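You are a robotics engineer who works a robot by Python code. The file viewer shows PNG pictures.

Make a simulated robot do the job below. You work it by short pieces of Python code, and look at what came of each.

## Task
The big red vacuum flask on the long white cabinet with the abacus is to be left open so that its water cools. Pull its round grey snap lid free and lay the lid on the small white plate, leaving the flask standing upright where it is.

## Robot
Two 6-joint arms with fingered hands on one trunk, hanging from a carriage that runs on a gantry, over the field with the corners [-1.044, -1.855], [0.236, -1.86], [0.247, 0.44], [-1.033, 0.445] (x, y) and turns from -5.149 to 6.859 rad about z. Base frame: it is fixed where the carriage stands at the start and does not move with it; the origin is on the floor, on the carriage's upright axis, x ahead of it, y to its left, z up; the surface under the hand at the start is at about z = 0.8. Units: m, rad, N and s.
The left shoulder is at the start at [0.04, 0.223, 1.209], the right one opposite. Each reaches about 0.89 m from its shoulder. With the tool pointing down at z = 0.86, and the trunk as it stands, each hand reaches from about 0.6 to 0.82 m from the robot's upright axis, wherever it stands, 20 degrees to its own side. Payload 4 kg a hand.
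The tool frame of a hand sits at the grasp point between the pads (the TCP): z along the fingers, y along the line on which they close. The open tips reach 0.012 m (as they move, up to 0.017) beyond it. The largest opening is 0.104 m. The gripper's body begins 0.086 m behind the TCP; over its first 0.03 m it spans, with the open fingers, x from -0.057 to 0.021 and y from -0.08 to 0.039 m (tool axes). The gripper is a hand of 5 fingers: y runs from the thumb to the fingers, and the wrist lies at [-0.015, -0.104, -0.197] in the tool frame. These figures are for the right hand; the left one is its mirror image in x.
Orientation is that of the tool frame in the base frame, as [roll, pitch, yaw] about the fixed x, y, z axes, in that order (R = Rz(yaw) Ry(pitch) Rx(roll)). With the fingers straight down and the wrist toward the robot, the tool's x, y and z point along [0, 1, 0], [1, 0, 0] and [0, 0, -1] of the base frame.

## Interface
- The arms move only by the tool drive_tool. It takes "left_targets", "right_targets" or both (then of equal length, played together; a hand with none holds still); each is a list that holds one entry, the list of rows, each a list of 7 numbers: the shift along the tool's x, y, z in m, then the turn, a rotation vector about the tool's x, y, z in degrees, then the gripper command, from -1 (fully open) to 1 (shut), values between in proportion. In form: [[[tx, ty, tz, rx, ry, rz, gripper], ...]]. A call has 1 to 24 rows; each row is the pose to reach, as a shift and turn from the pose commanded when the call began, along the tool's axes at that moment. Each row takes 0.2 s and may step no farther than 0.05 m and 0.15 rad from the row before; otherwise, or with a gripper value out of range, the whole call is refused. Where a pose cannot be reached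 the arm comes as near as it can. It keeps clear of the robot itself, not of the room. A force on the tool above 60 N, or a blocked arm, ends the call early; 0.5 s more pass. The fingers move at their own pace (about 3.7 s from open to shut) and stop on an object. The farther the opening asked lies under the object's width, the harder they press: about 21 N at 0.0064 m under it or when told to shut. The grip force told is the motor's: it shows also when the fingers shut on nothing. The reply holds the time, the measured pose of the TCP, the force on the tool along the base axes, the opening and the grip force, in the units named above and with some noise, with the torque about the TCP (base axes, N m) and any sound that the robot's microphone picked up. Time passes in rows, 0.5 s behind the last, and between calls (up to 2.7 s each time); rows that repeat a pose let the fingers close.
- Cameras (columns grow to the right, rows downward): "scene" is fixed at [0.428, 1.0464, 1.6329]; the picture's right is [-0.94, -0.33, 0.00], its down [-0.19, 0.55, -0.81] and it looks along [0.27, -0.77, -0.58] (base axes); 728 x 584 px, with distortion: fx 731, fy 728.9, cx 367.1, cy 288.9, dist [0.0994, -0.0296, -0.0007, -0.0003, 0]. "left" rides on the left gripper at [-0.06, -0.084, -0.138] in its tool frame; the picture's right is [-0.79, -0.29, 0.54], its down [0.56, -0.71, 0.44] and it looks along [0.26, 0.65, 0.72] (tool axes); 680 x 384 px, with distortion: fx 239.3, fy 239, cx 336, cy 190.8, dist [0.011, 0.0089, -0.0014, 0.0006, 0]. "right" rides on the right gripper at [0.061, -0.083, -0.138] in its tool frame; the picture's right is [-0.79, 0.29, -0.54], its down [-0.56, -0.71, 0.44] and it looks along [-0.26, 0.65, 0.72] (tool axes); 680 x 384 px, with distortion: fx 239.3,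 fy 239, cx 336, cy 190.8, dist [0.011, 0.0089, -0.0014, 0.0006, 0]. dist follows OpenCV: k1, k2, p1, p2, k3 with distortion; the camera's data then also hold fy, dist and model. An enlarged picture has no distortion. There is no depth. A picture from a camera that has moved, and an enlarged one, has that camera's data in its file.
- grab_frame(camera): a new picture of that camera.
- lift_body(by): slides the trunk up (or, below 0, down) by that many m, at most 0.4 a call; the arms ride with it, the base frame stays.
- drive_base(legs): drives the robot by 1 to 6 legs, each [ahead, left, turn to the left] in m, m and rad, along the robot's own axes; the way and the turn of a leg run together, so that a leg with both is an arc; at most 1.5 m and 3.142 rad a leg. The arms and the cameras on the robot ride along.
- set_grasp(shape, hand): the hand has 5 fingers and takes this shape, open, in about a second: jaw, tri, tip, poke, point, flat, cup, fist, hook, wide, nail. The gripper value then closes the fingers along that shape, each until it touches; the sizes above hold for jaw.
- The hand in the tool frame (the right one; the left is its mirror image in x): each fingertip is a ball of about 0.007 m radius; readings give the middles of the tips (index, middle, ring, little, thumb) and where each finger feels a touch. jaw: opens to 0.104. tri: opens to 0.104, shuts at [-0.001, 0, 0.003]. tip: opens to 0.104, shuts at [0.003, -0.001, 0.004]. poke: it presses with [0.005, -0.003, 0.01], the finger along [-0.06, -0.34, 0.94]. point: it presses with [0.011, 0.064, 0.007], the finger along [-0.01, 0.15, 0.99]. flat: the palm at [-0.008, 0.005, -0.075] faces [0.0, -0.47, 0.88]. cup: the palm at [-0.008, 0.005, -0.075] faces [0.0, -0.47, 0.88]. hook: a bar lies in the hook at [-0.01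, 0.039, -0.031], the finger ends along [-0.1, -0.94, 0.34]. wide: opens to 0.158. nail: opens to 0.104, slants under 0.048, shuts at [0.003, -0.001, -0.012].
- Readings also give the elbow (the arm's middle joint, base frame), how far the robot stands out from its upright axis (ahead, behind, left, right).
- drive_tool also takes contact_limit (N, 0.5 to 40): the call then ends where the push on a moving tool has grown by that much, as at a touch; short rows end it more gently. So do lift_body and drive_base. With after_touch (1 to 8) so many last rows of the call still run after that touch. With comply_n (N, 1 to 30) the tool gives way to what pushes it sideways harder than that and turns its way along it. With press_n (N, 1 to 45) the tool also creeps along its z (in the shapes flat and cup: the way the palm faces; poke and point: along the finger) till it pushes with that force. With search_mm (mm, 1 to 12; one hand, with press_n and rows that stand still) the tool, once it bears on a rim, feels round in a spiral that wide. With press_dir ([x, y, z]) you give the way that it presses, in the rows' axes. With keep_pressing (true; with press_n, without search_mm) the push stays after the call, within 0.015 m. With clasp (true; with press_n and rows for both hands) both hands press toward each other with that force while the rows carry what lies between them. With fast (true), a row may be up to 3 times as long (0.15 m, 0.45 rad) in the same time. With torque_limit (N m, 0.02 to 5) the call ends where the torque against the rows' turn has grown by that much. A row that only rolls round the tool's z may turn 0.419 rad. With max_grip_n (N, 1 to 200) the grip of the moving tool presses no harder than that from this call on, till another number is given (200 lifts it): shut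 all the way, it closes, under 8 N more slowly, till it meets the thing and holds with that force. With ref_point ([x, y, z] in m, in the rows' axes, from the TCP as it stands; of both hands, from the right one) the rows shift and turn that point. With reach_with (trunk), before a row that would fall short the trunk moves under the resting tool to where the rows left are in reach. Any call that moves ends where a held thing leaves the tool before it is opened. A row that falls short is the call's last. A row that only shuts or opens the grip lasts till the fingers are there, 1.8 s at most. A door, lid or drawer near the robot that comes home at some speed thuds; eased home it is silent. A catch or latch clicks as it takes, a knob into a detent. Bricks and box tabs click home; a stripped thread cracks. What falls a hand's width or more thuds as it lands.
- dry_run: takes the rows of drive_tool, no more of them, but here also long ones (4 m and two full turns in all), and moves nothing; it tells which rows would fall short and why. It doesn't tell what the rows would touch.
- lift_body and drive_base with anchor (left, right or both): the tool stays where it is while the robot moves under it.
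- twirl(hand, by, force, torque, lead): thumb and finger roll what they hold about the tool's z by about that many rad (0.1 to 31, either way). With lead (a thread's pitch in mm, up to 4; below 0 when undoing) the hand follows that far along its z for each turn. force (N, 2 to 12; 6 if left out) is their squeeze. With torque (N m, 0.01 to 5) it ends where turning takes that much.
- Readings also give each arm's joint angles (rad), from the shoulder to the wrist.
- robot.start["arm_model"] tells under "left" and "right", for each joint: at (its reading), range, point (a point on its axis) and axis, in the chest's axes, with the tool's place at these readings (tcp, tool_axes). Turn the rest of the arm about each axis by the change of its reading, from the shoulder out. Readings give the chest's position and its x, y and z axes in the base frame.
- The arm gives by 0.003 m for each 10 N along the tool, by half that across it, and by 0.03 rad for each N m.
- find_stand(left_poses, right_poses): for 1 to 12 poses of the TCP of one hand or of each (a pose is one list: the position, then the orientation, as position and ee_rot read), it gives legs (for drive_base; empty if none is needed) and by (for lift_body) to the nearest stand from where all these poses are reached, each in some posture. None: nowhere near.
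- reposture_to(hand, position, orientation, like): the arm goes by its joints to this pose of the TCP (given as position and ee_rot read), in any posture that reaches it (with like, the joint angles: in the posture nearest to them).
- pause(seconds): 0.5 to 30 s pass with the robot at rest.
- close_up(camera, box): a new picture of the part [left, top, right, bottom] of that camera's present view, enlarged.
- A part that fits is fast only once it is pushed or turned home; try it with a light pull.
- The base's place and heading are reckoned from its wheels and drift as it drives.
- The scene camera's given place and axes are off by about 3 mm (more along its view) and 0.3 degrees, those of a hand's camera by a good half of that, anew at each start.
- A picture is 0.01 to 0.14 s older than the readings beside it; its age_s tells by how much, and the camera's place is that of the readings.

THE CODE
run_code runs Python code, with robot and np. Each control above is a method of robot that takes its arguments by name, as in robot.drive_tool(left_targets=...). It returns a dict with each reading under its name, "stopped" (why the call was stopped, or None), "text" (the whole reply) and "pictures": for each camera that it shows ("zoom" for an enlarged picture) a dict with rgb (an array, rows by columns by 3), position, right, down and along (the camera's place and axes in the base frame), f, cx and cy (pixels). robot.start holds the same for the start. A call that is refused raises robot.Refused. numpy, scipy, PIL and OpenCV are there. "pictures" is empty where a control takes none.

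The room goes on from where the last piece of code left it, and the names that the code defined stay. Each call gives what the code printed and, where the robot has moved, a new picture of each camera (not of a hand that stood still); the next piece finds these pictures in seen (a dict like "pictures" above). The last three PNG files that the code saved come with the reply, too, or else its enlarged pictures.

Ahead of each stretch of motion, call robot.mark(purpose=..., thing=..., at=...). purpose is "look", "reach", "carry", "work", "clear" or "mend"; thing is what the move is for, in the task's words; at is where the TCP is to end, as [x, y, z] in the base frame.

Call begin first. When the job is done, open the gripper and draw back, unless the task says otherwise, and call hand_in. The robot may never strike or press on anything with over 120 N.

Request:
begin()

```text
The code runs in /workdir/runs/start0.
time: 0.0
left_position: [0.3757, 0.4361, 1.2774]
left_ee_rot: [3.142, -0.001, 1.571]
left_contact_force: [0.2, 0.4, 0.5]
left_moment: [-0.02, -0.01, -0.02]
left_opening: 0.1037
left_gripper_force: 0.0
left_shape: jaw
left_fingertips: [[-0.011, 0.0582, 0.0029], [0.0099, 0.0594, 0.0044], [0.031, 0.0591, -0.0003], [0.0554, 0.0549, -0.0179], [0.0003, -0.0579, 0.002]]
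left_joint angles: [0.56, 2.089, 0.0, 2.154, 1.97, -1.22, 0.532]
left_elbow: [-0.024, 0.5223, 1.3687]
right_position: [0.6212, 0.0443, 1.2726]
right_ee_rot: [3.138, 0.003, 1.568]
right_contact_force: [0.2, -0.4, 0.7]
right_moment: [0.03, 0.03, -0.01]
right_opening: 0.1036
right_gripper_force: 0.1
right_shape: jaw
right_fingertips: [[0.0113, 0.0581, 0.0022], [-0.0097, 0.0589, 0.0045], [-0.0305, 0.0589, 0.0001], [-0.0548, 0.0553, -0.0183], [0.0008, -0.0587, 0.0016]]
right_joint angles: [1.513, -0.389, 0.0, 1.122, 2.861, 2.011, -2.96]
right_elbow: [0.3599, -0.0913, 1.2223]
trunk travel left (down, up): [-0.382, 0.418]
robot x, y, heading: [-0.001, -0.0002, -0.004]
stands out: [0.696, 0.099, 0.603, 0.295]
chest position: [-0.0008, -0.0004, 1.2091]
chest axes: [[1.0, 0.0, 0.0], [0.0, 1.0, 0.0], [0.0, 0.0, 1.0]]
at 0 s; pictures: scene, right, left
```

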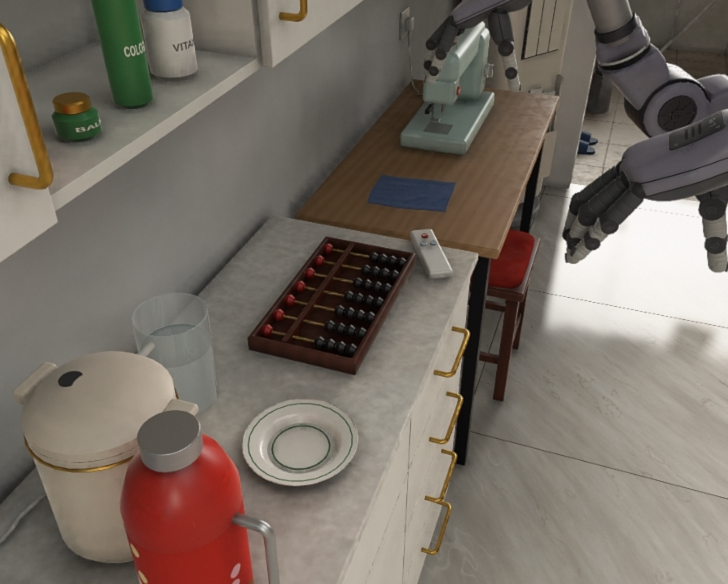

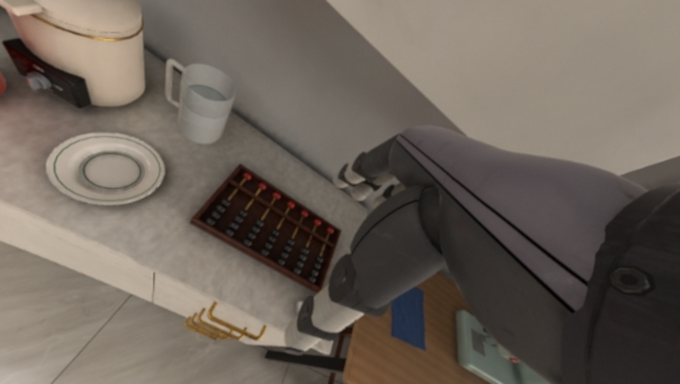

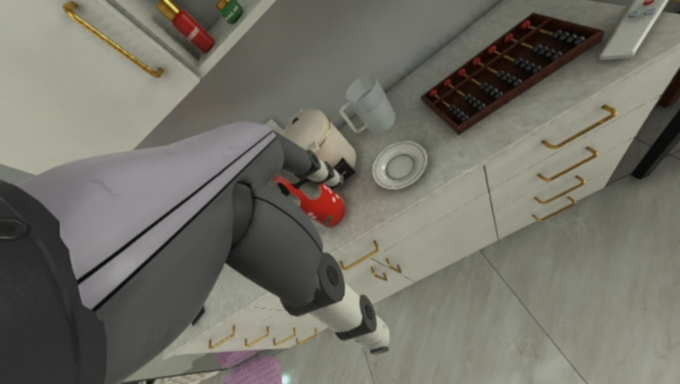

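```python
import pprint
s=robot.start
for k,v in s.items():
    if k not in('pictures','text'): print(k, v)
for c,p in s['pictures'].items():
    print(c,{k:v for k,v in p.items() if k!='rgb'})
from PIL import Image
z=robot.close_up(camera='scene',box=[80,380,330,584]); 
print(z.keys()); print({k:v for k,v in z['pictures']['zoom'].items() if k!='rgb'})
zs=z['pictures']['zoom']
z=robot.close_up(camera='left',box=[250,100,450,240]); zl=z['pictures']['zoom']
z=robot.close_up(camera='right',box=[0,0,260,230]); zr=z['pictures']['zoom']
```

```text
stopped None
time 0.0
left_position [0.3757, 0.4361, 1.2774]
left_ee_rot [3.142, -0.001, 1.571]
left_contact_force [0.2, 0.4, 0.5]
left_moment [-0.02, -0.01, -0.02]
left_opening 0.1037
left_gripper_force 0.0
left_shape jaw
left_fingertips [[-0.011, 0.0582, 0.0029], [0.0099, 0.0594, 0.0044], [0.031, 0.0591, -0.0003], [0.0554, 0.0549, -0.0179], [0.0003, -0.0579, 0.002]]
left_joint angles [0.56, 2.089, 0.0, 2.154, 1.97, -1.22, 0.532]
left_elbow [-0.024, 0.5223, 1.3687]
right_position [0.6212, 0.0443, 1.2726]
right_ee_rot [3.138, 0.003, 1.568]
right_contact_force [0.2, -0.4, 0.7]
right_moment [0.03, 0.03, -0.01]
right_opening 0.1036
right_gripper_force 0.1
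right_shape jaw
right_fingertips [[0.0113, 0.0581, 0.0022], [-0.0097, 0.0589, 0.0045], [-0.0305, 0.0589, 0.0001], [-0.0548, 0.0553, -0.0183], [0.0008, -0.0587, 0.0016]]
right_joint angles [1.513, -0.389, 0.0, 1.122, 2.861, 2.011, -2.96]
right_elbow [0.3599, -0.0913, 1.2223]
trunk travel left (down, up) [-0.382, 0.418]
robot x, y, heading [-0.001, -0.0002, -0.004]
stands out [0.696, 0.099, 0.603, 0.295]
chest position [-0.0008, -0.0004, 1.2091]
chest axes [[1.0, 0.0, 0.0], [0.0, 1.0, 0.0], [0.0, 0.0, 1.0]]
arm_model {'left': {'at': [0.56025, 2.08951, 0.0, 2.15304, 1.97065, -1.22068, 0.53302], 'range': [[-1.15192, 2.96706], [-0.40143, 2.56563], [0.0, 0.0], [0.03491, 2.51327], [-2.86234, 2.86234], [-2.00713, 2.00713], [-3.00197, 3.00197]], 'point': [[0.04, 0.1523, 0.0], [0.04, 0.223, 0.0], [0.0128, 0.3126, 0.0434], [-0.025, 0.5218, 0.1607], [0.0667, 0.4966, 0.2012], [0.2711, 0.4502, 0.265], [0.3042, 0.4502, 0.2211]], 'axis': [[0.0, -1.0, 0.0], [0.8472, 0.0, 0.5313], [0.0, 0.0, 0.0], [0.4614, 0.4958, -0.7357], [-0.8524, 0.4776, -0.2128], [-0.4061, -0.8611, -0.3059], [-0.6017, 0.0, 0.7987]], 'slides': [False, False, False, False, False, False, False], 'tcp': [0.3755, 0.4352, 0.0677], 'tool_axes': [[0.0002, 1.0, 0.0001], [1.0, -0.0002, -0.0001], [-0.0001, 0.0001, -1.0]]}, 'right': {'at': [1.51407, -0.38973, 0.0, 1.12137, 2.8599, 2.00992, -2.96008], 'range': [[-1.15192, 2.96706], [-0.40143, 2.56563], [0.0, 0.0], [0.03491, 2.51327], [-2.86234, 2.86234], [-2.00713, 2.00713], [-3.00197, 3.00197]], 'point': [[0.04, -0.1524, 0.0], [0.04, -0.223, 0.0], [0.1353, -0.1838, -0.0054], [0.3595, -0.0923, 0.0122], [0.4287, -0.0656, 0.0843], [0.5149, 0.0306, 0.2613], [0.5482, 0.0303, 0.2175]], 'axis': [[0.0, -1.0, 0.0], [-0.0567, 0.0, -0.9984], [0.0, 0.0, 0.0], [0.3793, -0.925, -0.0216], [0.4523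, 0.165, 0.8765], [-0.1399, 0.9837, -0.113], [0.6049, -0.0054, -0.7963]], 'slides': [False, False, False, False, False, False, False], 'tcp': [0.6202, 0.0444, 0.0644], 'tool_axes': [[0.0039, 1.0, -0.0038], [1.0, -0.0039, 0.0039], [0.0039, -0.0038, -1.0]]}}
scene {'position': array([0.428 , 1.0464, 1.6329]), 'right': array([-0.9433, -0.3318,  0.    ]), 'down': array([-0.1923,  0.5466, -0.815 ]), 'along': array([ 0.2704, -0.7688, -0.5795]), 'f': 731.0, 'cx': 367.1, 'cy': 288.9, 'fy': 728.9, 'dist': array([ 0.0994, -0.0296, -0.0007, -0.0003,  0.    ]), 'model': 'radial', 'age_s': 0.097}
right {'position': array([0.5365, 0.1073, 1.4096]), 'right': array([ 0.2849, -0.7871,  0.547 ]), 'down': array([-0.7051, -0.5588, -0.4366]), 'along': array([ 0.6493, -0.2612, -0.7143]), 'f': 239.3, 'cx': 336.0, 'cy': 190.8, 'fy': 239.0, 'dist': array([ 0.011 ,  0.0089, -0.0014,  0.0006,  0.    ]), 'model': 'radial', 'age_s': 0.035}
left {'position': array([0.292 , 0.3741, 1.4146]), 'right': array([-0.2897, -0.7888, -0.542 ]), 'down': array([-0.7056,  0.5587, -0.436 ]), 'along': array([ 0.6467,  0.2561, -0.7185]), 'f': 239.3, 'cx': 336.0, 'cy': 190.8, 'fy': 239.0, 'dist': array([ 0.011 ,  0.0089, -0.0014,  0.0006,  0.    ]), 'model': 'radial', 'age_s': 0.049}
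dict_keys(['stopped', 'text', '2.88 times; it has an f, cx and cy of its own', 'pictures'])
{'position': array([0.428 , 1.0464, 1.6329]), 'right': array([-0.9433, -0.3318,  0.    ]), 'down': array([-0.1923,  0.5466, -0.815 ]), 'along': array([ 0.2704, -0.7688, -0.5795]), 'f': 2106.1, 'cx': 823.6, 'cy': -259.5, 'age_s': 0.097}
at 0 s; pictures: 002_zoom.png, 003_zoom.png, 004_zoom.png
```

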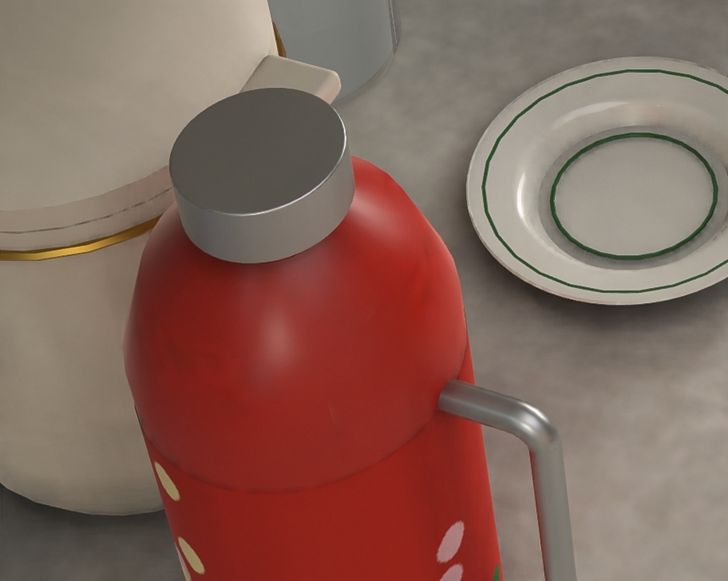

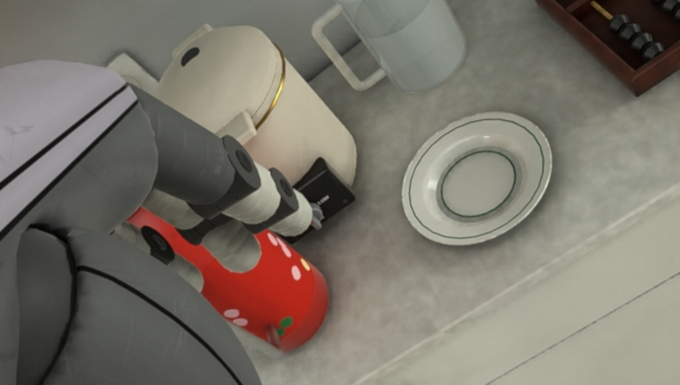

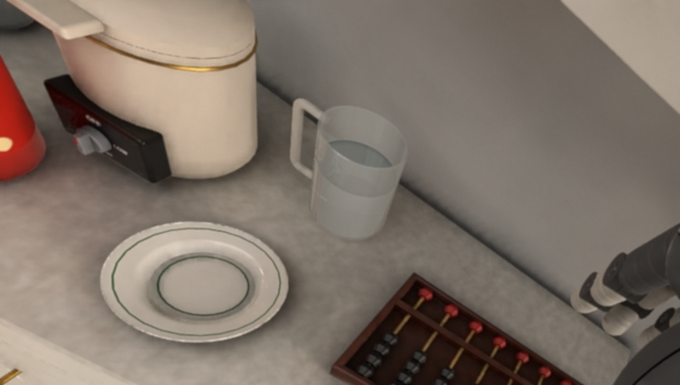

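```python
import cv2
from scipy.spatial.transform import Rotation as Ro
def ray(p,u,v):
    f=p['f']; fy=p.get('fy',f)
    if 'dist' in p and p['dist'] is not None:
        K=np.array([[f,0,p['cx']],[0,fy,p['cy']],[0,0,1]])
        x,y=cv2.undistortPoints(np.array([[[u,v]]],float),K,np.array(p['dist'],float)).ravel()
    else: x,y=(u-p['cx'])/f,(v-p['cy'])/fy
    d=x*np.array(p['right'])+y*np.array(p['down'])+np.array(p['along'])
    return np.array(p['position']),d/np.linalg.norm(d)
def proj(p,X):
    X=np.atleast_2d(X)-p['position']
    c=np.c_[X@p['right'],X@p['down'],X@p['along']]
    f=p['f']; fy=p.get('fy',f)
    K=np.array([[f,0,p['cx']],[0,fy,p['cy']],[0,0,1]])
    d=np.array(p['dist'],float) if 'dist' in p else np.zeros(5)
    return cv2.projectPoints(c,np.zeros(3),np.zeros(3),K,d)[0].reshape(-1,2)
def onz(p,u,v,z):
    o,d=ray(p,u,v); return o+d*(z-o[2])/d[2]
def tri(*obs):
    A=np.zeros((3,3));b=np.zeros(3);rs=[]
    for p,u,v in obs:
        o,d=ray(p,u,v);M=np.eye(3)-np.outer(d,d);A+=M;b+=M@o;rs.append((o,M))
    X=np.linalg.solve(A,b)
    return X,[float(np.linalg.norm(M@(X-o))) for o,M in rs]
P0=robot.start['pictures']; S=P0['scene']
np.set_printoptions(precision=4,suppress=True)
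print('plate',tri((zs,634,195),(zl,478,183),(zr,203,286)))
print('abacus corner',tri((S,248,339),(P0['right'],240,165),(P0['left'],421,97)))
print('abacus corner',tri((S,357,363),(P0['right'],191,220),(P0['left'],457,127)))
for z in (0.8,):
    print('plate rim',[onz(zr,u,v,z+.015) for u,v in [(100,277),(289,285),(195,222),(200,343)]])
    print('edge',[onz(S,u,v,z) for u,v in [(476,256),(410,412),(340,582),(270,217),(200,293)]])
    print('flask base',[onz(zl,u,v,z) for u,v in [(329,300),(318,328),(290,350),(322,275)]],[onz(zr,u,v,z) for u,v in [(46,150),(30,172),(5,180)]])
for z in (1.08,1.1,1.12,1.14,1.16):
    print(z,onz(zs,258,151,z),np.linalg.norm(onz(zs,170,165,z)-onz(zs,346,138,z)))
```

```text
plate (array([0.7672, 0.3669, 0.8057]), [0.004168222481095496, 0.0009846256563388102, 0.004329485900006333])
abacus corner (array([0.9476, 0.1827, 0.8215]), [0.0038836991469040675, 0.0047410659215812966, 0.0014343705171802744])
abacus corner (array([0.7472, 0.1841, 0.8298]), [0.0023722841173951545, 0.0038903754363400884, 0.003941678641416881])
plate rim [array([0.7115, 0.4339, 0.815 ]), array([0.8183, 0.2984, 0.815 ]), array([0.8265, 0.4309, 0.815 ]), array([0.6992, 0.3147, 0.815 ])]
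edge [array([ 0.6411, -0.2467,  0.8   ]), array([0.6404, 0.2374, 0.8   ]), array([0.6389, 0.5481, 0.8   ]), array([ 1.1189, -0.2523,  0.8   ]), array([1.1179, 0.0621, 0.8   ])]
flask base [array([0.7524, 0.5858, 0.8   ]), array([0.7271, 0.6122, 0.8   ]), array([0.7229, 0.6562, 0.8   ]), array([0.7905, 0.5816, 0.8   ])] [array([0.8144, 0.596 , 0.8   ]), array([0.7814, 0.5793, 0.8   ]), array([0.7592, 0.5814, 0.8   ])]
1.08 [0.7921 0.6172 1.08  ] 0.06111449604644332
1.1 [0.7789 0.6327 1.1   ] 0.05890380709558628
1.12 [0.7658 0.6483 1.12  ] 0.056693118144729236
1.14 [0.7526 0.6638 1.14  ] 0.054482429193872195
1.16 [0.7394 0.6793 1.16  ] 0.05227174024301522
at 0 s; pictures: none, as the robot has not moved
```

```python
z1=robot.close_up(camera='scene',box=[110,395,232,493])['pictures']['zoom']
z2=robot.close_up(camera='scene',box=[0,290,366,584])['pictures']['zoom']
z3=robot.close_up(camera='left',box=[270,150,384,240])['pictures']['zoom']
```

```text
at 0 s; pictures: 005_zoom.png, 006_zoom.png, 007_zoom.png
```

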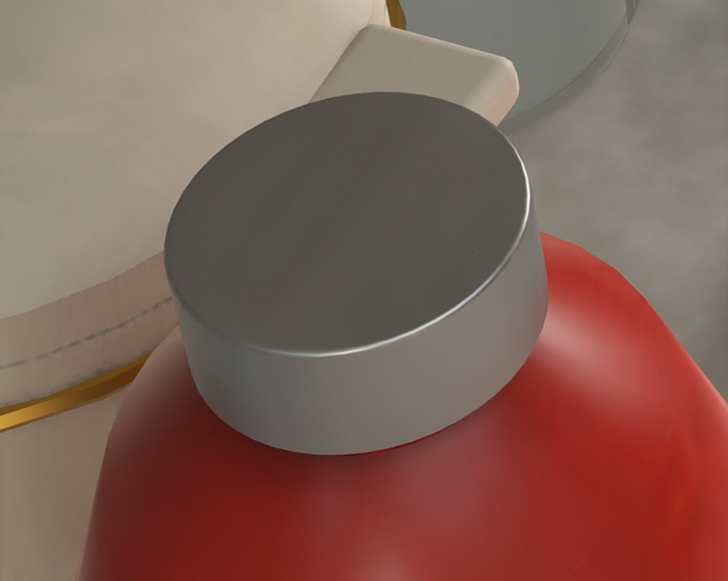

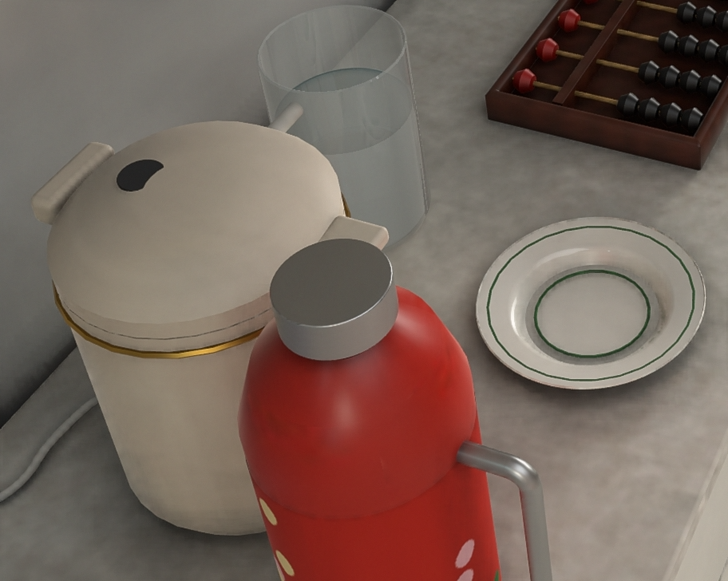

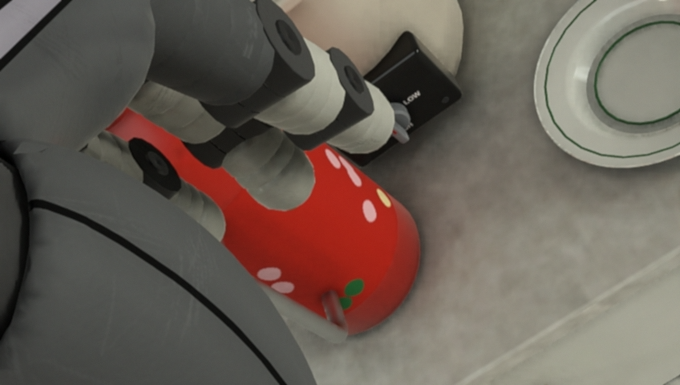

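```python
from scipy.optimize import least_squares
def circfit(pts):
    pts=np.array(pts)[:,:2]
    r=least_squares(lambda q:np.linalg.norm(pts-q[:2],axis=1)-q[2],np.r_[pts.mean(0),.04]);return r.x,np.abs(r.fun).max()
top=[(165,255),(180,195),(230,139),(310,102),(390,92),(460,104),(505,133),(528,185),(515,245),(460,308),(400,340),(320,356),(250,350),(195,320)]
bot=[(200,395),(240,433),(300,453),(350,455),(420,440),(490,395),(540,335)]
for z in (1.09,1.10,1.11,1.12):
    c,e=circfit([onz(z1,u,v,z) for u,v in top]);print(z,c,e)
    for dz in (.02,.025,.03):
        print('   ',dz,circfit([onz(z1,u,v,z-dz) for u,v in bot]))
base=[onz(z3,u,v,.803) for u,v in [(414,222),(421,245),(417,275),(400,305),(375,326),(352,336)]]+[onz(zr,u,v,.803) for u,v in [(46,150),(40,164),(30,172),(5,180)]]
print(circfit(base),circfit(base[:6]))
seam=[(143,435),(165,462),(200,481),(250,491),(300,487),(350,473),(400,447),(436,412),(464,355)]
for z in (.99,1.0,1.01,1.02,1.03): print('seam',z,circfit([onz(zs,u,v,z) for u,v in seam]))
print('plate rim')
for z in(.81,.815,.82,.825):
  print(z,circfit([onz(z2,u,v,z) for u,v in [(476,310),(492,262),(540,227),(600,217),(660,230),(700,268),(705,305),(680,355),(630,383),(580,389),(520,374),(487,344)]]),
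   circfit([onz(zr,u,v,z) for u,v in [(100,277),(289,285),(195,222),(200,343),(125,240),(262,242),(130,321),(262,325)]]),
   circfit([onz(zl,u,v,z) for u,v in [(402,195),(552,160),(495,111),(455,246),(420,148),(535,125),(525,218),(415,227)]]))
print('cooker')
for z in (.96,.98,1.0,1.02):
  print(z,circfit([onz(z2,u,v,z) for u,v in [(56,300),(75,327),(120,348),(170,355),(220,347),(255,334),(347,205)]]),circfit([onz(zr,u,v,z) for u,v in [(95,42),(140,60),(190,68),(230,63),(255,48)]]))
print('latch',tri((z2,388,233),(zr,70,35)))
print('cupboard corner',tri((S,264,66),(P0['left'],201,74)),tri((S,57,222),(P0['left'],201,78)))
```

```text
1.09 [0.7861 0.6243 0.0303] 0.00043317196828269663
    0.02 (array([0.7835, 0.6275, 0.03  ]), np.float64(0.0005407668687287606))
    0.025 (array([0.7866, 0.6238, 0.0302]), np.float64(0.0005455702695842633))
    0.03 (array([0.7898, 0.6201, 0.0305]), np.float64(0.00055037367035983))
1.1 [0.7795 0.6321 0.0298] 0.00042519311451959946
    0.02 (array([0.7771, 0.635 , 0.0294]), np.float64(0.0005311600670919805))
    0.025 (array([0.7803, 0.6312, 0.0297]), np.float64(0.0005359634679211363))
    0.03 (array([0.7835, 0.6275, 0.03  ]), np.float64(0.0005407668687287606))
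1.11 [0.7729 0.6398 0.0292] 0.00041721426078104515
    0.02 (array([0.7708, 0.6424, 0.0289]), np.float64(0.0005215532654193125))
    0.025 (array([0.774 , 0.6387, 0.0292]), np.float64(0.0005263566662889844))
    0.03 (array([0.7771, 0.635 , 0.0294]), np.float64(0.0005311600670919805))
1.12 [0.7663 0.6476 0.0287] 0.00040923540703486846
    0.02 (array([0.7645, 0.6498, 0.0284]), np.float64(0.0005119464637779458))
    0.025 (array([0.7677, 0.6461, 0.0286]), np.float64(0.0005167498646128955))
    0.03 (array([0.7708, 0.6424, 0.0289]), np.float64(0.0005215532654193125))
(array([0.7747, 0.6369, 0.0587]), np.float64(0.0015391147409535774)) (array([0.7747, 0.6379, 0.0586]), np.float64(0.0007513184551397045))
seam 0.99 (array([0.7833, 0.6285, 0.0626]), np.float64(0.0005298302603059801))
seam 1.0 (array([0.7778, 0.635 , 0.0616]), np.float64(0.0005215890057940417))
seam 1.01 (array([0.7722, 0.6415, 0.0607]), np.float64(0.0005133477508482004))
seam 1.02 (array([0.7667, 0.648 , 0.0597]), np.float64(0.0005051064960118201))
seam 1.03 (array([0.7612, 0.6545, 0.0587]), np.float64(0.000496865241470211))
plate rim
0.81 (array([0.7766, 0.3555, 0.0869]), np.float64(0.0012566266946465454)) (array([0.7699, 0.3704, 0.0864]), np.float64(0.0026678350487570612)) (array([0.7771, 0.3664, 0.0875]), np.float64(0.0013703038796819))
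0.815 (array([0.7745, 0.3597, 0.0864]), np.float64(0.0012489913397607938)) (array([0.7679, 0.3682, 0.0857]), np.float64(0.0026455882599766556)) (array([0.773 , 0.3665, 0.0867]), np.float64(0.0013589715613351178))
0.82 (array([0.7723, 0.3639, 0.0859]), np.float64(0.0012413559846497363)) (array([0.766, 0.366, 0.085]), np.float64(0.0026233414706030578)) (array([0.769 , 0.3666, 0.086 ]), np.float64(0.0013476392432323486))
0.825 (array([0.7702, 0.3681, 0.0854]), np.float64(0.001233720629564089)) (array([0.7641, 0.3638, 0.0843]), np.float64(0.0026010946808630864)) (array([0.765 , 0.3666, 0.0853]), np.float64(0.0013363069253112952))
cooker
0.96 (array([0.9653, 0.5219, 0.091 ]), np.float64(0.0012529712539385007)) (array([0.9622, 0.5817, 0.0975]), np.float64(0.001801846538308824))
0.98 (array([0.9493, 0.5375, 0.0883]), np.float64(0.0012157303188310015)) (array([0.9433, 0.5605, 0.0931]), np.float64(0.0017216932276024333))
1.0 (array([0.9334, 0.5531, 0.0856]), np.float64(0.0011784893840686983)) (array([0.9243, 0.5394, 0.0888]), np.float64(0.0016415399110782658))
1.02 (array([0.9174, 0.5686, 0.0829]), np.float64(0.0011412484488050323)) (array([0.9054, 0.5183, 0.0845]), np.float64(0.0015613865949528488))
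latch (array([0.8267, 0.5164, 1.0089]), [0.0014423107099045826, 0.0014423107099043341])
cupboard corner (array([0.6993, 0.5112, 1.3862]), [0.044726997354653845, 0.04472699735465384]) (array([0.8758, 0.5993, 1.3033]), [0.0028916847015996536, 0.0028916847015996207])
at 0 s; pictures: none, as the robot has not moved
```

```python
C=np.array([0.775,0.637])
def oncyl(p,u,v,r,C=C):
    o,d=ray(p,u,v);a=d[:2]@d[:2];b=2*d[:2]@(o[:2]-C);c=(o[:2]-C)@(o[:2]-C)-r*r
    t=(-b-np.sqrt(b*b-4*a*c))/2/a;X=o+t*d;return X,np.degrees(np.arctan2(*(X[:2]-C)[::-1]))
print('handle top root',oncyl(zs,447,397,.061)); print('handle low root',oncyl(z3,329,298,.061))
X,ang=oncyl(zs,447,397,.061)
def onplane(p,u,v,ang):
    n=np.array([-np.sin(np.radians(ang)),np.cos(np.radians(ang)),0]);o,d=ray(p,u,v)
    X=o+d*((np.r_[C,0]-o)@n)/(d@n);return X,np.linalg.norm(X[:2]-C)
for u,v in[(520,416),(547,445),(558,575)]:print(onplane(zs,u,v,ang))
print(onplane(z3,338,333,ang))
print('cupboard handle',tri((S,46,180),(P0['left'],158,74)),tri((S,3,32),(P0['left'],68,13)))
# dome profile from silhouette: ray's closest approach
sil=[(175,205),(150,235),(135,275),(126,325),(123,360),(132,405),(150,470),(180,570),(358,157),(385,168),(410,192),(435,228),(454,262),(465,315),(480,420),(500,570)]
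zsamp=np.arange(1.0,1.09,.01)
prof=[min(np.linalg.norm(onz(zs,u,v,z)[:2]-C) for u,v in sil) for z in zsamp]
print(np.c_[zsamp,prof])
im=zs['rgb'].copy()
def circ(c,r,z,n=60):
    t=np.linspace(0,2*np.pi,n);return np.c_[c[0]+r*np.cos(t),c[1]+r*np.sin(t),np.full(n,z)]
def draw(im,p,X,col=(0,255,0)):
    cv2.polylines(im,[np.round(proj(p,X)).astype(np.int32)],False,col,1,cv2.LINE_AA)
for z,r in zip(zsamp,prof): draw(im,zs,circ(C,r,z))
draw(im,zs,circ(C,.0294,1.106),(255,255,0));draw(im,zs,circ(C,.0294,1.082),(255,255,0))
Image.fromarray(im).save('ov.png')
print('seen on top', onz(S,0,583,.8), onz(P0['left'],198,315,.8),onz(P0['left'],170,352,.8),onz(P0['left'],240,280,.8),onz(zr,20,20,.8))
z4=robot.close_up(camera='left',box=[130,230,400,384])['pictures']['zoom']; Image.fromarray(z4['rgb']).save('z4.png')
z5=robot.close_up(camera='scene',box=[400,0,728,290])['pictures']['zoom']; Image.fromarray(z5['rgb']).save('z5.png')
```

```text
handle top root (array([0.7141, 0.6397, 1.004 ]), np.float64(177.50474629416303))
handle low root (array([0.7141, 0.6397, 0.868 ]), np.float64(177.50106858220505))
(array([0.6841, 0.641 , 1.0081]), np.float64(0.09096191125725392))
(array([0.6744, 0.6414, 0.9966]), np.float64(0.10070270623393969))
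(array([0.6766, 0.6413, 0.9166]), np.float64(0.09851996463885386))
(array([0.6833, 0.641 , 0.8691]), np.float64(0.09177376281422592))
cupboard handle (array([0.8405, 0.6333, 1.3637]), [8.416635448256248e-05, 8.416635448281365e-05]) (array([0.835 , 0.6372, 1.4786]), [0.0006788041375811979, 0.0006788041375815281])
[[1.     0.0597]
 [1.01   0.0599]
 [1.02   0.0596]
 [1.03   0.0572]
 [1.04   0.0547]
 [1.05   0.0512]
 [1.06   0.0443]
 [1.07   0.0377]
 [1.08   0.0328]
 [1.09   0.0304]]
seen on top [1.0342 0.6807 0.8   ] [0.7269 1.3411 0.8   ] [0.6532 1.499  0.8   ] [0.7545 1.0961 0.8   ] [0.9508 0.7634 0.8   ]
at 0 s; pictures: ov.png, z4.png, z5.png
```

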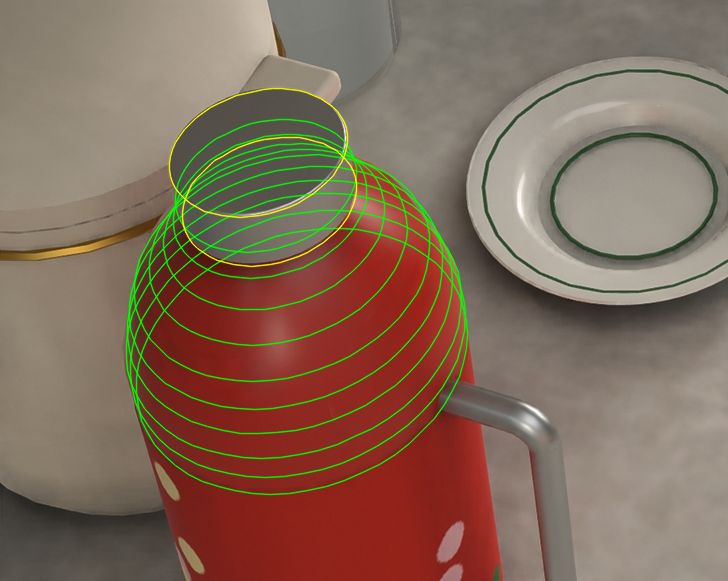

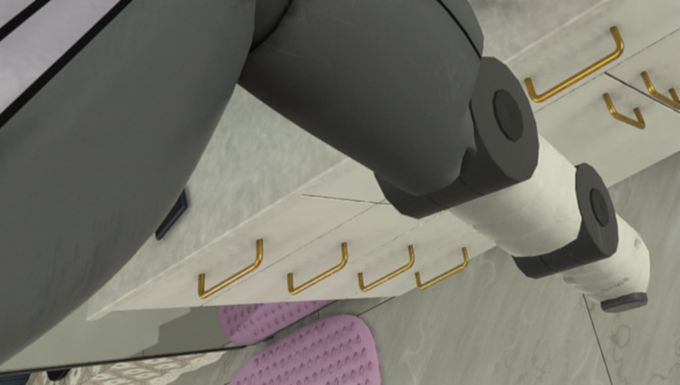

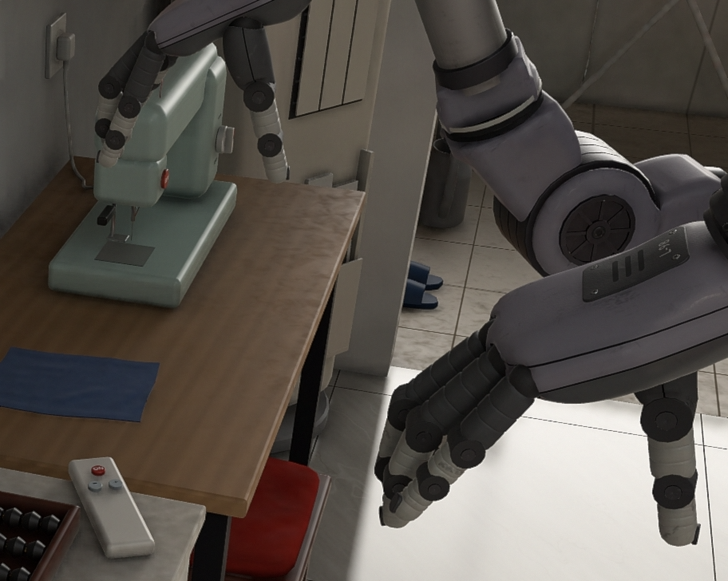

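```python
AM=robot.start['arm_model']
J=[0,1,3,4,5,6]
def fk(side,q,full=False):
    m=AM[side];R=np.eye(3);t=np.zeros(3);pts=[]
    for i in range(7):
        p=np.array(m['point'][i]);pts.append(R@p+t)
        if i==2: continue
        a=np.array(m['axis'][i]);a=a/np.linalg.norm(a)
        Ri=cv2.Rodrigues(a*(q[i]-m['at'][i]))[0]
        t=t+R@(p-Ri@p);R=R@Ri
    P=R@np.array(m['tcp'])+t;Rt=R@np.array(m['tool_axes']).T
    return (P,Rt,np.array(pts)) if full else (P,Rt)
def Rz(a): return Ro.from_euler('z',a).as_matrix()
def tochest(st,P,R): # st = x,y,heading,chest z
    B=Rz(st[2]);return B.T@(np.array(P)-[st[0],st[1],st[3]]),B.T@R
def ik(side,P,R,q0,bound=True):
    rg=np.array(AM[side]['range'])[J]
    def f(x):
        q=np.zeros(7);q[J]=x;p,r=fk(side,q)
        return np.r_[p-P,.3*cv2.Rodrigues(r@R.T)[0].ravel()]
    x0=np.array(q0,float)[J]
    if bound: r=least_squares(f,np.clip(x0,rg[:,0]+1e-4,rg[:,1]-1e-4),bounds=(rg[:,0],rg[:,1]),max_nfev=40)
    else: r=least_squares(f,x0,method='lm',max_nfev=200)
    q=np.zeros(7);q[J]=r.x
    return q,np.linalg.norm(r.fun),min((r.x-rg[:,0]).min(),(rg[:,1]-r.x).min())
rng=np.random.default_rng(0)
def allik(side,P,R,n=14):
    rg=np.array(AM[side]['range']);out=[]
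    for k in range(n):
        q,e,m=ik(side,P,R,rng.uniform(rg[:,0],rg[:,1]))
        if e<1e-3 and not any(np.abs(q-o[0]).max()<.05 for o in out): out.append((q,round(m,2)))
    return out
def Rleft(az,tilt):
    a,t=np.radians([az,tilt]);z=np.array([-np.cos(a)*np.cos(t),-np.sin(a)*np.cos(t),-np.sin(t)])
    y=np.array([np.sin(a),-np.cos(a),0]);return np.c_[np.cross(y,z),y,z]
def Rdown(yaw): return Rz(np.radians(yaw))@np.array([[0,1,0],[1,0,0],[0,0,-1.]])
import time;t0=time.time()
for st in [(0.1,0.42,0,1.209),(0.15,0.42,0.2,1.209),(0.15,.42,0.2,1.35)]:
    print('stand',st)
    for az,tl in[(100,15),(115,15)]:
        print(' L',az,tl,allik('left',*tochest(st,[*C,1.032],Rleft(az,tl))))
    for yaw in (0,30,60):
        print(' R lid',yaw,allik('right',*tochest(st,[*C,1.096],Rdown(yaw))))
        print(' R plate',yaw,allik('right',*tochest(st,[.769,.366,.82],Rdown(yaw))))
print(time.time()-t0)
```

```text
stand (0.1, 0.42, 0, 1.209)
 L 100 15 [(array([ 0.6123,  0.4072,  0.    ,  1.1709, -1.6568,  0.9922, -2.8602]), np.float64(0.14)), (array([ 0.5756,  0.3513,  0.    ,  1.6019,  1.1908, -1.0619,  0.7398]), np.float64(0.75))]
 L 115 15 [(array([ 0.485 ,  0.4213,  0.    ,  1.4302, -1.9497,  0.7703, -2.4844]), np.float64(0.52)), (array([ 0.4616,  0.237 ,  0.    ,  1.7861,  0.7662, -0.9574,  1.0206]), np.float64(0.64))]
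 R lid 0 []
 R plate 0 []
 R lid 30 []
 R plate 30 [(array([ 0.696 , -0.3294,  0.    ,  1.1223, -0.0227, -1.2349, -0.3866]), np.float64(0.07))]
 R lid 60 []
 R plate 60 [(array([ 0.8467, -0.227 ,  0.    ,  0.9307,  0.3515, -1.3806, -0.9022]), np.float64(0.17)), (array([ 0.869 , -0.0309,  0.    ,  0.7135, -2.5918,  1.2625,  2.0302]), np.float64(0.27))]
stand (0.15, 0.42, 0.2, 1.209)
 L 100 15 [(array([ 0.6098,  0.0779,  0.    ,  1.6185,  1.0645, -1.2267,  0.6715]), np.float64(0.48)), (array([ 0.6414,  0.1827,  0.    ,  1.2065, -1.8155,  1.105 , -2.8631]), np.float64(0.14))]
 L 115 15 [(array([ 0.5115,  0.1707,  0.    ,  1.4668, -2.0739,  0.9154, -2.5607]), np.float64(0.44)), (array([ 0.491 , -0.052 ,  0.    ,  1.7998,  0.6989, -1.1237,  0.8529]), np.float64(0.35))]
 R lid 0 []
 R plate 0 [(array([ 0.4036, -0.3092,  0.    ,  1.5559, -0.4337, -1.3266,  0.1951]), np.float64(0.09))]
 R lid 30 []
 R plate 30 [(array([ 0.4282, -0.171 ,  0.    ,  1.6201,  0.025 , -1.4317, -0.2978]), np.float64(0.23)), (array([ 0.4326,  0.1607,  0.    ,  1.5367, -2.7825,  1.3545,  2.8313]), np.float64(0.08))]
 R lid 60 []
 R plate 60 [(array([ 0.5358,  0.2125,  0.    ,  1.2975, -2.4529,  1.4238,  2.2668]), np.float64(0.41)), (array([ 0.5201, -0.0383,  0.    ,  1.5334,  0.4298, -1.5881, -0.7248]), np.float64(0.36))]
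stand (0.15, 0.42, 0.2, 1.35)
 L 100 15 [(array([ 0.5581,  0.1282,  0.    ,  0.8806, -1.6274,  1.0034,  2.962 ]), np.float64(0.04)), (array([ 0.5174,  0.0824,  0.    ,  1.3338,  1.2262, -1.0627,  0.2979]), np.float64(0.48))]
 L 115 15 [(array([ 0.3642, -0.0195,  0.    ,  1.5534,  0.9101, -0.8631,  0.5316]), np.float64(0.38))]
 R lid 0 []
 R plate 0 [(array([ 0.336 , -0.2365,  0.    ,  1.1904, -0.4386, -0.9218,  0.3631]), np.float64(0.16))]
 R lid 30 []
 R plate 30 [(array([ 0.3608, -0.1314,  0.    ,  1.2666,  0.0774, -1.0129, -0.3365]), np.float64(0.27)), (array([ 0.3679,  0.1223,  0.    ,  1.1617, -2.7527,  0.9386,  2.6743]), np.float64(0.11))]
 R lid 60 []
 R plate 60 [(array([ 0.4791, -0.0279,  0.    ,  1.1518,  0.4731, -1.2084, -0.9142]), np.float64(0.37)), (array([ 0.5015,  0.1638,  0.    ,  0.8839, -2.4006,  1.0648,  1.9814]), np.float64(0.46))]
14.45592713356018
at 0 s; pictures: none, as the robot has not moved
```

```python
qL0=np.array(robot.start['left_joint angles']);qR0=np.array(robot.start['right_joint angles'])
res=[];t0=time.time()
import itertools
for x,y,h,cz in itertools.product((.1,.2),(.2,.3,.42),(.45,.65,.85),(1.209,1.33)):
    st=(x,y,h,cz)
    bl=[]
    for az in (100,115):
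        q,e,m=ik('left',*tochest(st,[*C,1.032],Rleft(az,15)),[.57,.1,0,1.5,1.2,-1.1,.7],False); bl.append((m if e<1e-3 else -9,az))
    br=[]
    for yaw in (-15,0,15):
        q1,e1,m1=ik('right',*tochest(st,[*C,1.15],Rdown(yaw)),[1,-.2,0,1.2,2.6,1.6,-2.6],False)
        br.append((m1 if e1<1e-3 else -9,yaw))
    bp=[]
    for yaw in (-40,-20,0):
        q2,e2,m2=ik('right',*tochest(st,[.769,.366,.82],Rdown(yaw)),[.4,-.1,0,1.4,2.6,1.3,-2.6],False)
        bp.append((m2 if e2<1e-3 else -9,yaw))
    res.append((min(max(bl)[0],max(br)[0],max(bp)[0]),st,np.round(bl,2).tolist(),np.round(br,2).tolist(),np.round(bp,2).tolist()))
for r in sorted(res,reverse=True)[:14]:print(r)
print(time.time()-t0)
```

```text
(np.float64(0.12731963936213353), (0.2, 0.3, 0.65, 1.33), [[-9.0, 100.0], [0.19, 115.0]], [[0.04, -15.0], [0.07, 0.0], [0.13, 15.0]], [[0.29, -40.0], [0.13, -20.0], [-0.11, 0.0]])
(np.float64(0.11876174966783687), (0.1, 0.42, 0.45, 1.33), [[-9.0, 100.0], [0.12, 115.0]], [[0.15, -15.0], [0.18, 0.0], [-0.03, 15.0]], [[0.13, -40.0], [-0.07, -20.0], [-0.35, 0.0]])
(np.float64(0.09159990644649252), (0.1, 0.42, 0.45, 1.209), [[0.17, 100.0], [0.06, 115.0]], [[0.1, -15.0], [0.15, 0.0], [-0.05, 15.0]], [[0.09, -40.0], [-0.15, -20.0], [-0.43, 0.0]])
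(np.float64(0.07934240612672816), (0.2, 0.2, 0.65, 1.209), [[-9.0, 100.0], [0.34, 115.0]], [[-9.0, -15.0], [-9.0, 0.0], [0.08, 15.0]], [[0.15, -40.0], [0.28, -20.0], [0.11, 0.0]])
(np.float64(0.05914771920459527), (0.1, 0.3, 0.45, 1.33), [[-9.0, 100.0], [0.35, 115.0]], [[-9.0, -15.0], [-9.0, 0.0], [0.06, 15.0]], [[0.35, -40.0], [0.2, -20.0], [-0.06, 0.0]])
(np.float64(0.035753223765832676), (0.2, 0.3, 0.65, 1.209), [[0.22, 100.0], [0.14, 115.0]], [[-0.05, -15.0], [-0.0, 0.0], [0.04, 15.0]], [[0.04, -40.0], [0.09, -20.0], [-0.21, 0.0]])
(np.float64(0.034686679801267495), (0.2, 0.3, 0.85, 1.33), [[-9.0, 100.0], [0.04, 115.0]], [[-0.05, -15.0], [0.01, 0.0], [0.06, 15.0]], [[0.03, -40.0], [-0.09, -20.0], [-0.27, 0.0]])
(np.float64(-0.032043005922223755), (0.2, 0.42, 0.45, 1.33), [[0.22, 100.0], [0.11, 115.0]], [[-0.09, -15.0], [-0.03, 0.0], [-0.08, 15.0]], [[0.19, -40.0], [-0.02, -20.0], [-0.29, 0.0]])
(np.float64(-0.04339549250519337), (0.2, 0.42, 0.65, 1.33), [[0.03, 100.0], [-0.08, 115.0]], [[-0.05, -15.0], [-0.03, 0.0], [-0.0, 15.0]], [[-0.04, -40.0], [-0.2, -20.0], [-0.41, 0.0]])
(np.float64(-0.04568930031019208), (0.2, 0.3, 0.45, 1.209), [[0.45, 100.0], [0.38, 115.0]], [[-0.09, -15.0], [-0.08, 0.0], [-0.05, 15.0]], [[0.17, -40.0], [0.25, -20.0], [0.01, 0.0]])
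(np.float64(-0.06534941584836451), (0.2, 0.42, 0.45, 1.209), [[0.17, 100.0], [0.03, 115.0]], [[-0.09, -15.0], [-0.07, 0.0], [-0.07, 15.0]], [[0.12, -40.0], [-0.1, -20.0], [-0.4, 0.0]])
(np.float64(-0.0814452738815925), (0.2, 0.3, 0.45, 1.33), [[0.45, 100.0], [0.4, 115.0]], [[-0.14, -15.0], [-0.12, 0.0], [-0.08, 15.0]], [[0.22, -40.0], [0.28, -20.0], [0.02, 0.0]])
(np.float64(-0.12251461146051001), (0.2, 0.3, 0.85, 1.209), [[-9.0, 100.0], [-0.04, 115.0]], [[-0.2, -15.0], [-0.16, 0.0], [-0.12, 15.0]], [[-0.12, -40.0], [-0.25, -20.0], [-0.49, 0.0]])
(np.float64(-0.2116300663444144), (0.1, 0.42, 0.65, 1.209), [[-9.0, 100.0], [-0.11, 115.0]], [[-0.06, -15.0], [-0.02, 0.0], [-0.13, 15.0]], [[-0.21, -40.0], [-0.43, -20.0], [-0.67, 0.0]])
5.212976455688477
at 0 s; pictures: none, as the robot has not moved
```

```python
from scipy.optimize import minimize
def ev(v,pr=False):
    st=v[:4];az=v[4]*100;y1=v[5]*100;y2=v[6]*100
    o=[ik('left',*tochest(st,[*C,1.032],Rleft(az,15)),[.7,-.1,0,1.3,1.2,-1.1,.7],False),
       ik('right',*tochest(st,[*C,1.15],Rdown(y1)),[1,-.2,0,1.2,2.6,1.6,-2.6],False),
       ik('right',*tochest(st,[*C,1.094],Rdown(y1)),[1,-.2,0,1.2,2.6,1.6,-2.6],False),
       ik('right',*tochest(st,[.769,.366,.82],Rdown(y2)),[.4,-.1,0,1.4,2.6,1.3,-2.6],False)]
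    if pr:
        for a in o:print(a)
    return -min(m-20*e for q,e,m in o)+5*max(0,v[0]-.2)+5*max(0,v[1]-.42)+5*max(0,v[4]-1.15)+5*max(0,v[3]-1.42)
t0=time.time()
r=minimize(ev,[.13,.35,.5,1.33,1.1,.05,-.35],method='Nelder-Mead',options=dict(maxfev=350,initial_simplex=np.array([.13,.35,.5,1.33,1.1,.05,-.35])+np.r_[np.zeros((1,7)),np.diag([.03,.03,.08,.05,.04,.08,.08])]))
print(r.x,r.fun);ev(r.x,True)
print();ev([.115,.35,.48,1.209,1.08,.05,-.35],True)
print();ev([.125,.35,.48,1.30,1.1,.05,-.35],True)
print(time.time()-t0)
```

```text
[ 0.1253  0.3732  0.5398  1.3652  1.1038  0.0322 -0.4575] -0.19761789011749345
(array([ 1.0171, -0.2038,  0.    ,  0.3665,  1.3374, -0.882 , -0.2192]), np.float64(2.1010371874257914e-07), np.float64(0.19763326023080036))
(array([ 0.9314, -0.2038,  0.    ,  1.3273,  2.6636,  1.6846, -2.7267]), np.float64(2.435541875787129e-16), np.float64(0.1976178901174983))
(array([ 0.8449, -0.2003,  0.    ,  1.2995,  2.6647,  1.5765, -2.6906]), np.float64(1.3877787807814457e-16), np.float64(0.19761967969283356))
(array([ 0.3819,  0.1428,  0.    ,  1.2608,  2.6531,  1.4666, -1.8375]), np.float64(3.3306690738754696e-16), np.float64(0.20925040540825357))

(array([ 0.9205, -0.1719,  0.    ,  1.0453,  0.9987, -1.1363,  0.4063]), np.float64(1.4703252574089423e-16), np.float64(0.22950593359866822))
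(array([ 1.375 , -0.2545,  0.    ,  0.9431,  2.7234,  1.7541, -2.7113]), np.float64(1.3490751637495733e-16), np.float64(0.13895225400445632))
(array([ 1.2359, -0.2656,  0.    ,  1.0365,  2.6938,  1.7067, -2.7157]), np.float64(1.1464934308770758e-16), np.float64(0.13585557672914716))
(array([ 0.4835,  0.0873,  0.    ,  1.6066,  2.6585,  1.728 , -2.2451]), np.float64(2.0770370905276122e-16), np.float64(0.20384649840852287))

(array([ 0.824 , -0.1545,  0.    ,  0.9496,  1.0809, -1.0284,  0.2225]), np.float64(2.31492981972618e-16), np.float64(0.24688388202041753))
(array([ 1.132 , -0.2875,  0.    ,  1.1259,  2.6601,  1.6907, -2.7243]), np.float64(1.5218182408308987e-16), np.float64(0.11395944943915876))
(array([ 1.026 , -0.2903,  0.    ,  1.1421,  2.6461,  1.603 , -2.7073]), np.float64(1.457167719820518e-16), np.float64(0.11116379170006946))
(array([ 0.4014,  0.0659,  0.    ,  1.4401,  2.6434,  1.5122, -2.1217]), np.float64(2.7755575615628914e-16), np.float64(0.21893294740469216))
18.363115310668945
at 0 s; pictures: none, as the robot has not moved
```

```python
th=.484;V=np.array([[np.sin(th),-(1-np.cos(th))],[1-np.cos(th),np.sin(th)]])/th
a,l=np.linalg.solve(V,[.113,.35]);print(a,l)
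def show(r,sides=('left','right')):
    global last;last=r
    print('stopped:',r['stopped'],'t',r['time'],'base',r['robot x, y, heading'],r['chest position'])
    for s in sides:
        for k in r:
            if k.startswith(s): print('  ',k,r[k])
    for k in r:
        if not k.startswith(('left','right')) and k not in robot.start: print('  *',k,r[k])
robot.mark(purpose='reach',thing='red vacuum flask',at=[.645,.676,1.273])
r=robot.drive_base(legs=[[float(a),float(l),th]]);show(r)
```

```text
0.1954854285506343 0.3157947079001946
stopped: None t 2.6 base [0.1158, 0.3449, 0.483] [0.1167, 0.3451, 1.2099]
   left_position [0.2477, 0.904, 1.2773]
   left_ee_rot [-3.141, 0.001, 2.053]
   left_contact_force [-0.1, -0.3, 0.3]
   left_moment [-0.03, -0.04, 0.0]
   left_opening 0.1037
   left_gripper_force 0.1
   left_shape jaw
   left_fingertips [[-0.011, 0.0582, 0.0029], [0.0099, 0.0594, 0.0044], [0.031, 0.0591, -0.0003], [0.0554, 0.0549, -0.0179], [0.0003, -0.0579, 0.002]]
   left_joint angles [0.56, 2.089, 0.0, 2.154, 1.97, -1.22, 0.532]
   left_elbow [-0.1479, 0.7958, 1.3715]
   right_position [0.6451, 0.6705, 1.2726]
   right_ee_rot [3.138, 0.003, 2.047]
   right_contact_force [-1.0, -0.1, -0.1]
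   right_moment [-0.01, -0.01, -0.01]
   right_opening 0.1036
   right_gripper_force 0.1
   right_shape jaw
   right_fingertips [[0.0113, 0.0581, 0.0022], [-0.0097, 0.0589, 0.0045], [-0.0305, 0.0589, 0.0001], [-0.0548, 0.0553, -0.0183], [0.0008, -0.0587, 0.0016]]
   right_joint angles [1.513, -0.389, 0.0, 1.122, 2.861, 2.011, -2.96]
   right_elbow [0.4744, 0.4302, 1.2187]
at 3 s; pictures: scene, right, left
```

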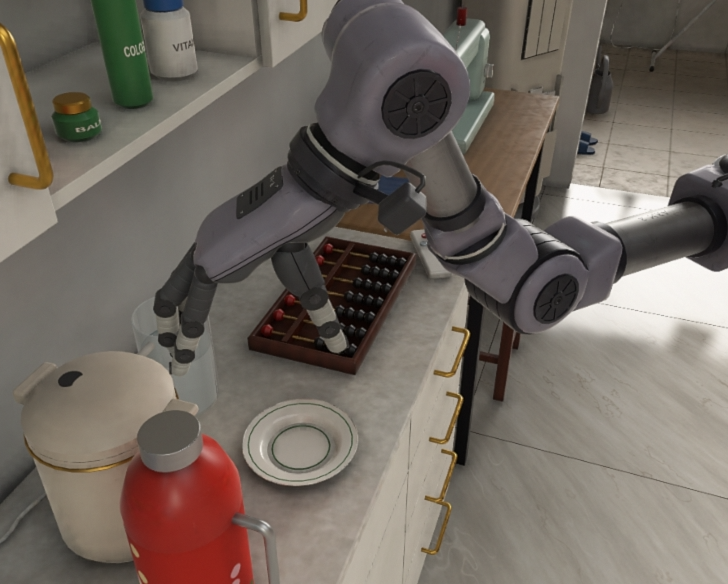

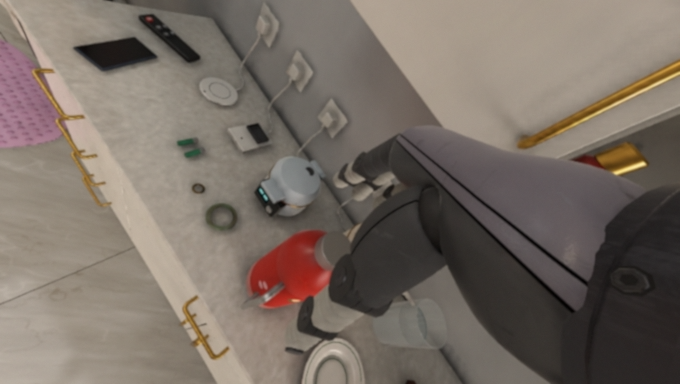

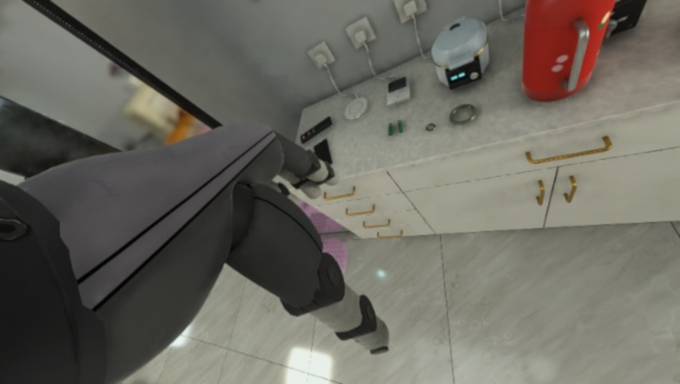

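```python
P1=dict(seen)
for c in P1: print(c,P1[c]['position'])
a=robot.close_up(camera='right',box=[220,140,400,320])['pictures']['zoom']
b=robot.close_up(camera='left',box=[420,0,660,135])['pictures']['zoom']
c=robot.close_up(camera='scene',box=[120,220,400,444])['pictures']['zoom']
A1,B1,C1=a,b,c
def tool(r,s): return np.array(r[s+'_position']),Ro.from_euler('xyz',r[s+'_ee_rot']).as_matrix()
def tips(r,s):
    P,R=tool(r,s);return P+np.array(r[s+'_fingertips'])@R.T
def model(p,name,Cc=C,r=None,dz=0):
    im=p['rgb'].copy()
    for rr,z in[(.0587,.803),(.061,1.004),(.0294,1.106),(.0294,1.082)]: draw(im,p,circ(Cc,rr,z+dz))
    h=np.array([np.cos(np.radians(177.5)),np.sin(np.radians(177.5))])
    draw(im,p,np.array([[*(Cc+h*rr),z] for rr,z in[(.061,1.005),(.1,1.005),(.1,.868),(.061,.868)]]),(0,255,255))
    draw(im,p,circ([.769,.366],.0855,.822))
    if r:
        for s in('left','right'):
            for t in tips(r,s):
                if (t-p['position'])@p['along']>.02:
                    u=proj(p,t)[0]
                    if np.abs(u).max()<3000: cv2.circle(im,tuple(int(k) for k in u),4,(255,0,255),1)
    Image.fromarray(im).save(name)
model(a,'a.png',r=last);model(b,'b.png');model(c,'c.png',r=last)
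print('small cooker',tri((P1['right'],311,171),(P1['left'],455,26)),tri((P1['right'],265,199),(P1['left'],460,76)))
```

```text
scene [0.428  1.0464 1.6329]
right [0.5437 0.6866 1.4103]
left [0.2026 0.8119 1.4161]
small cooker (array([0.9703, 0.8131, 0.9385]), [0.0010948358357960554, 0.0010948358357957154]) (array([0.8574, 0.8204, 0.8575]), [0.0047802408957786004, 0.0047802408957786065])
at 3 s; pictures: a.png, b.png, c.png
```

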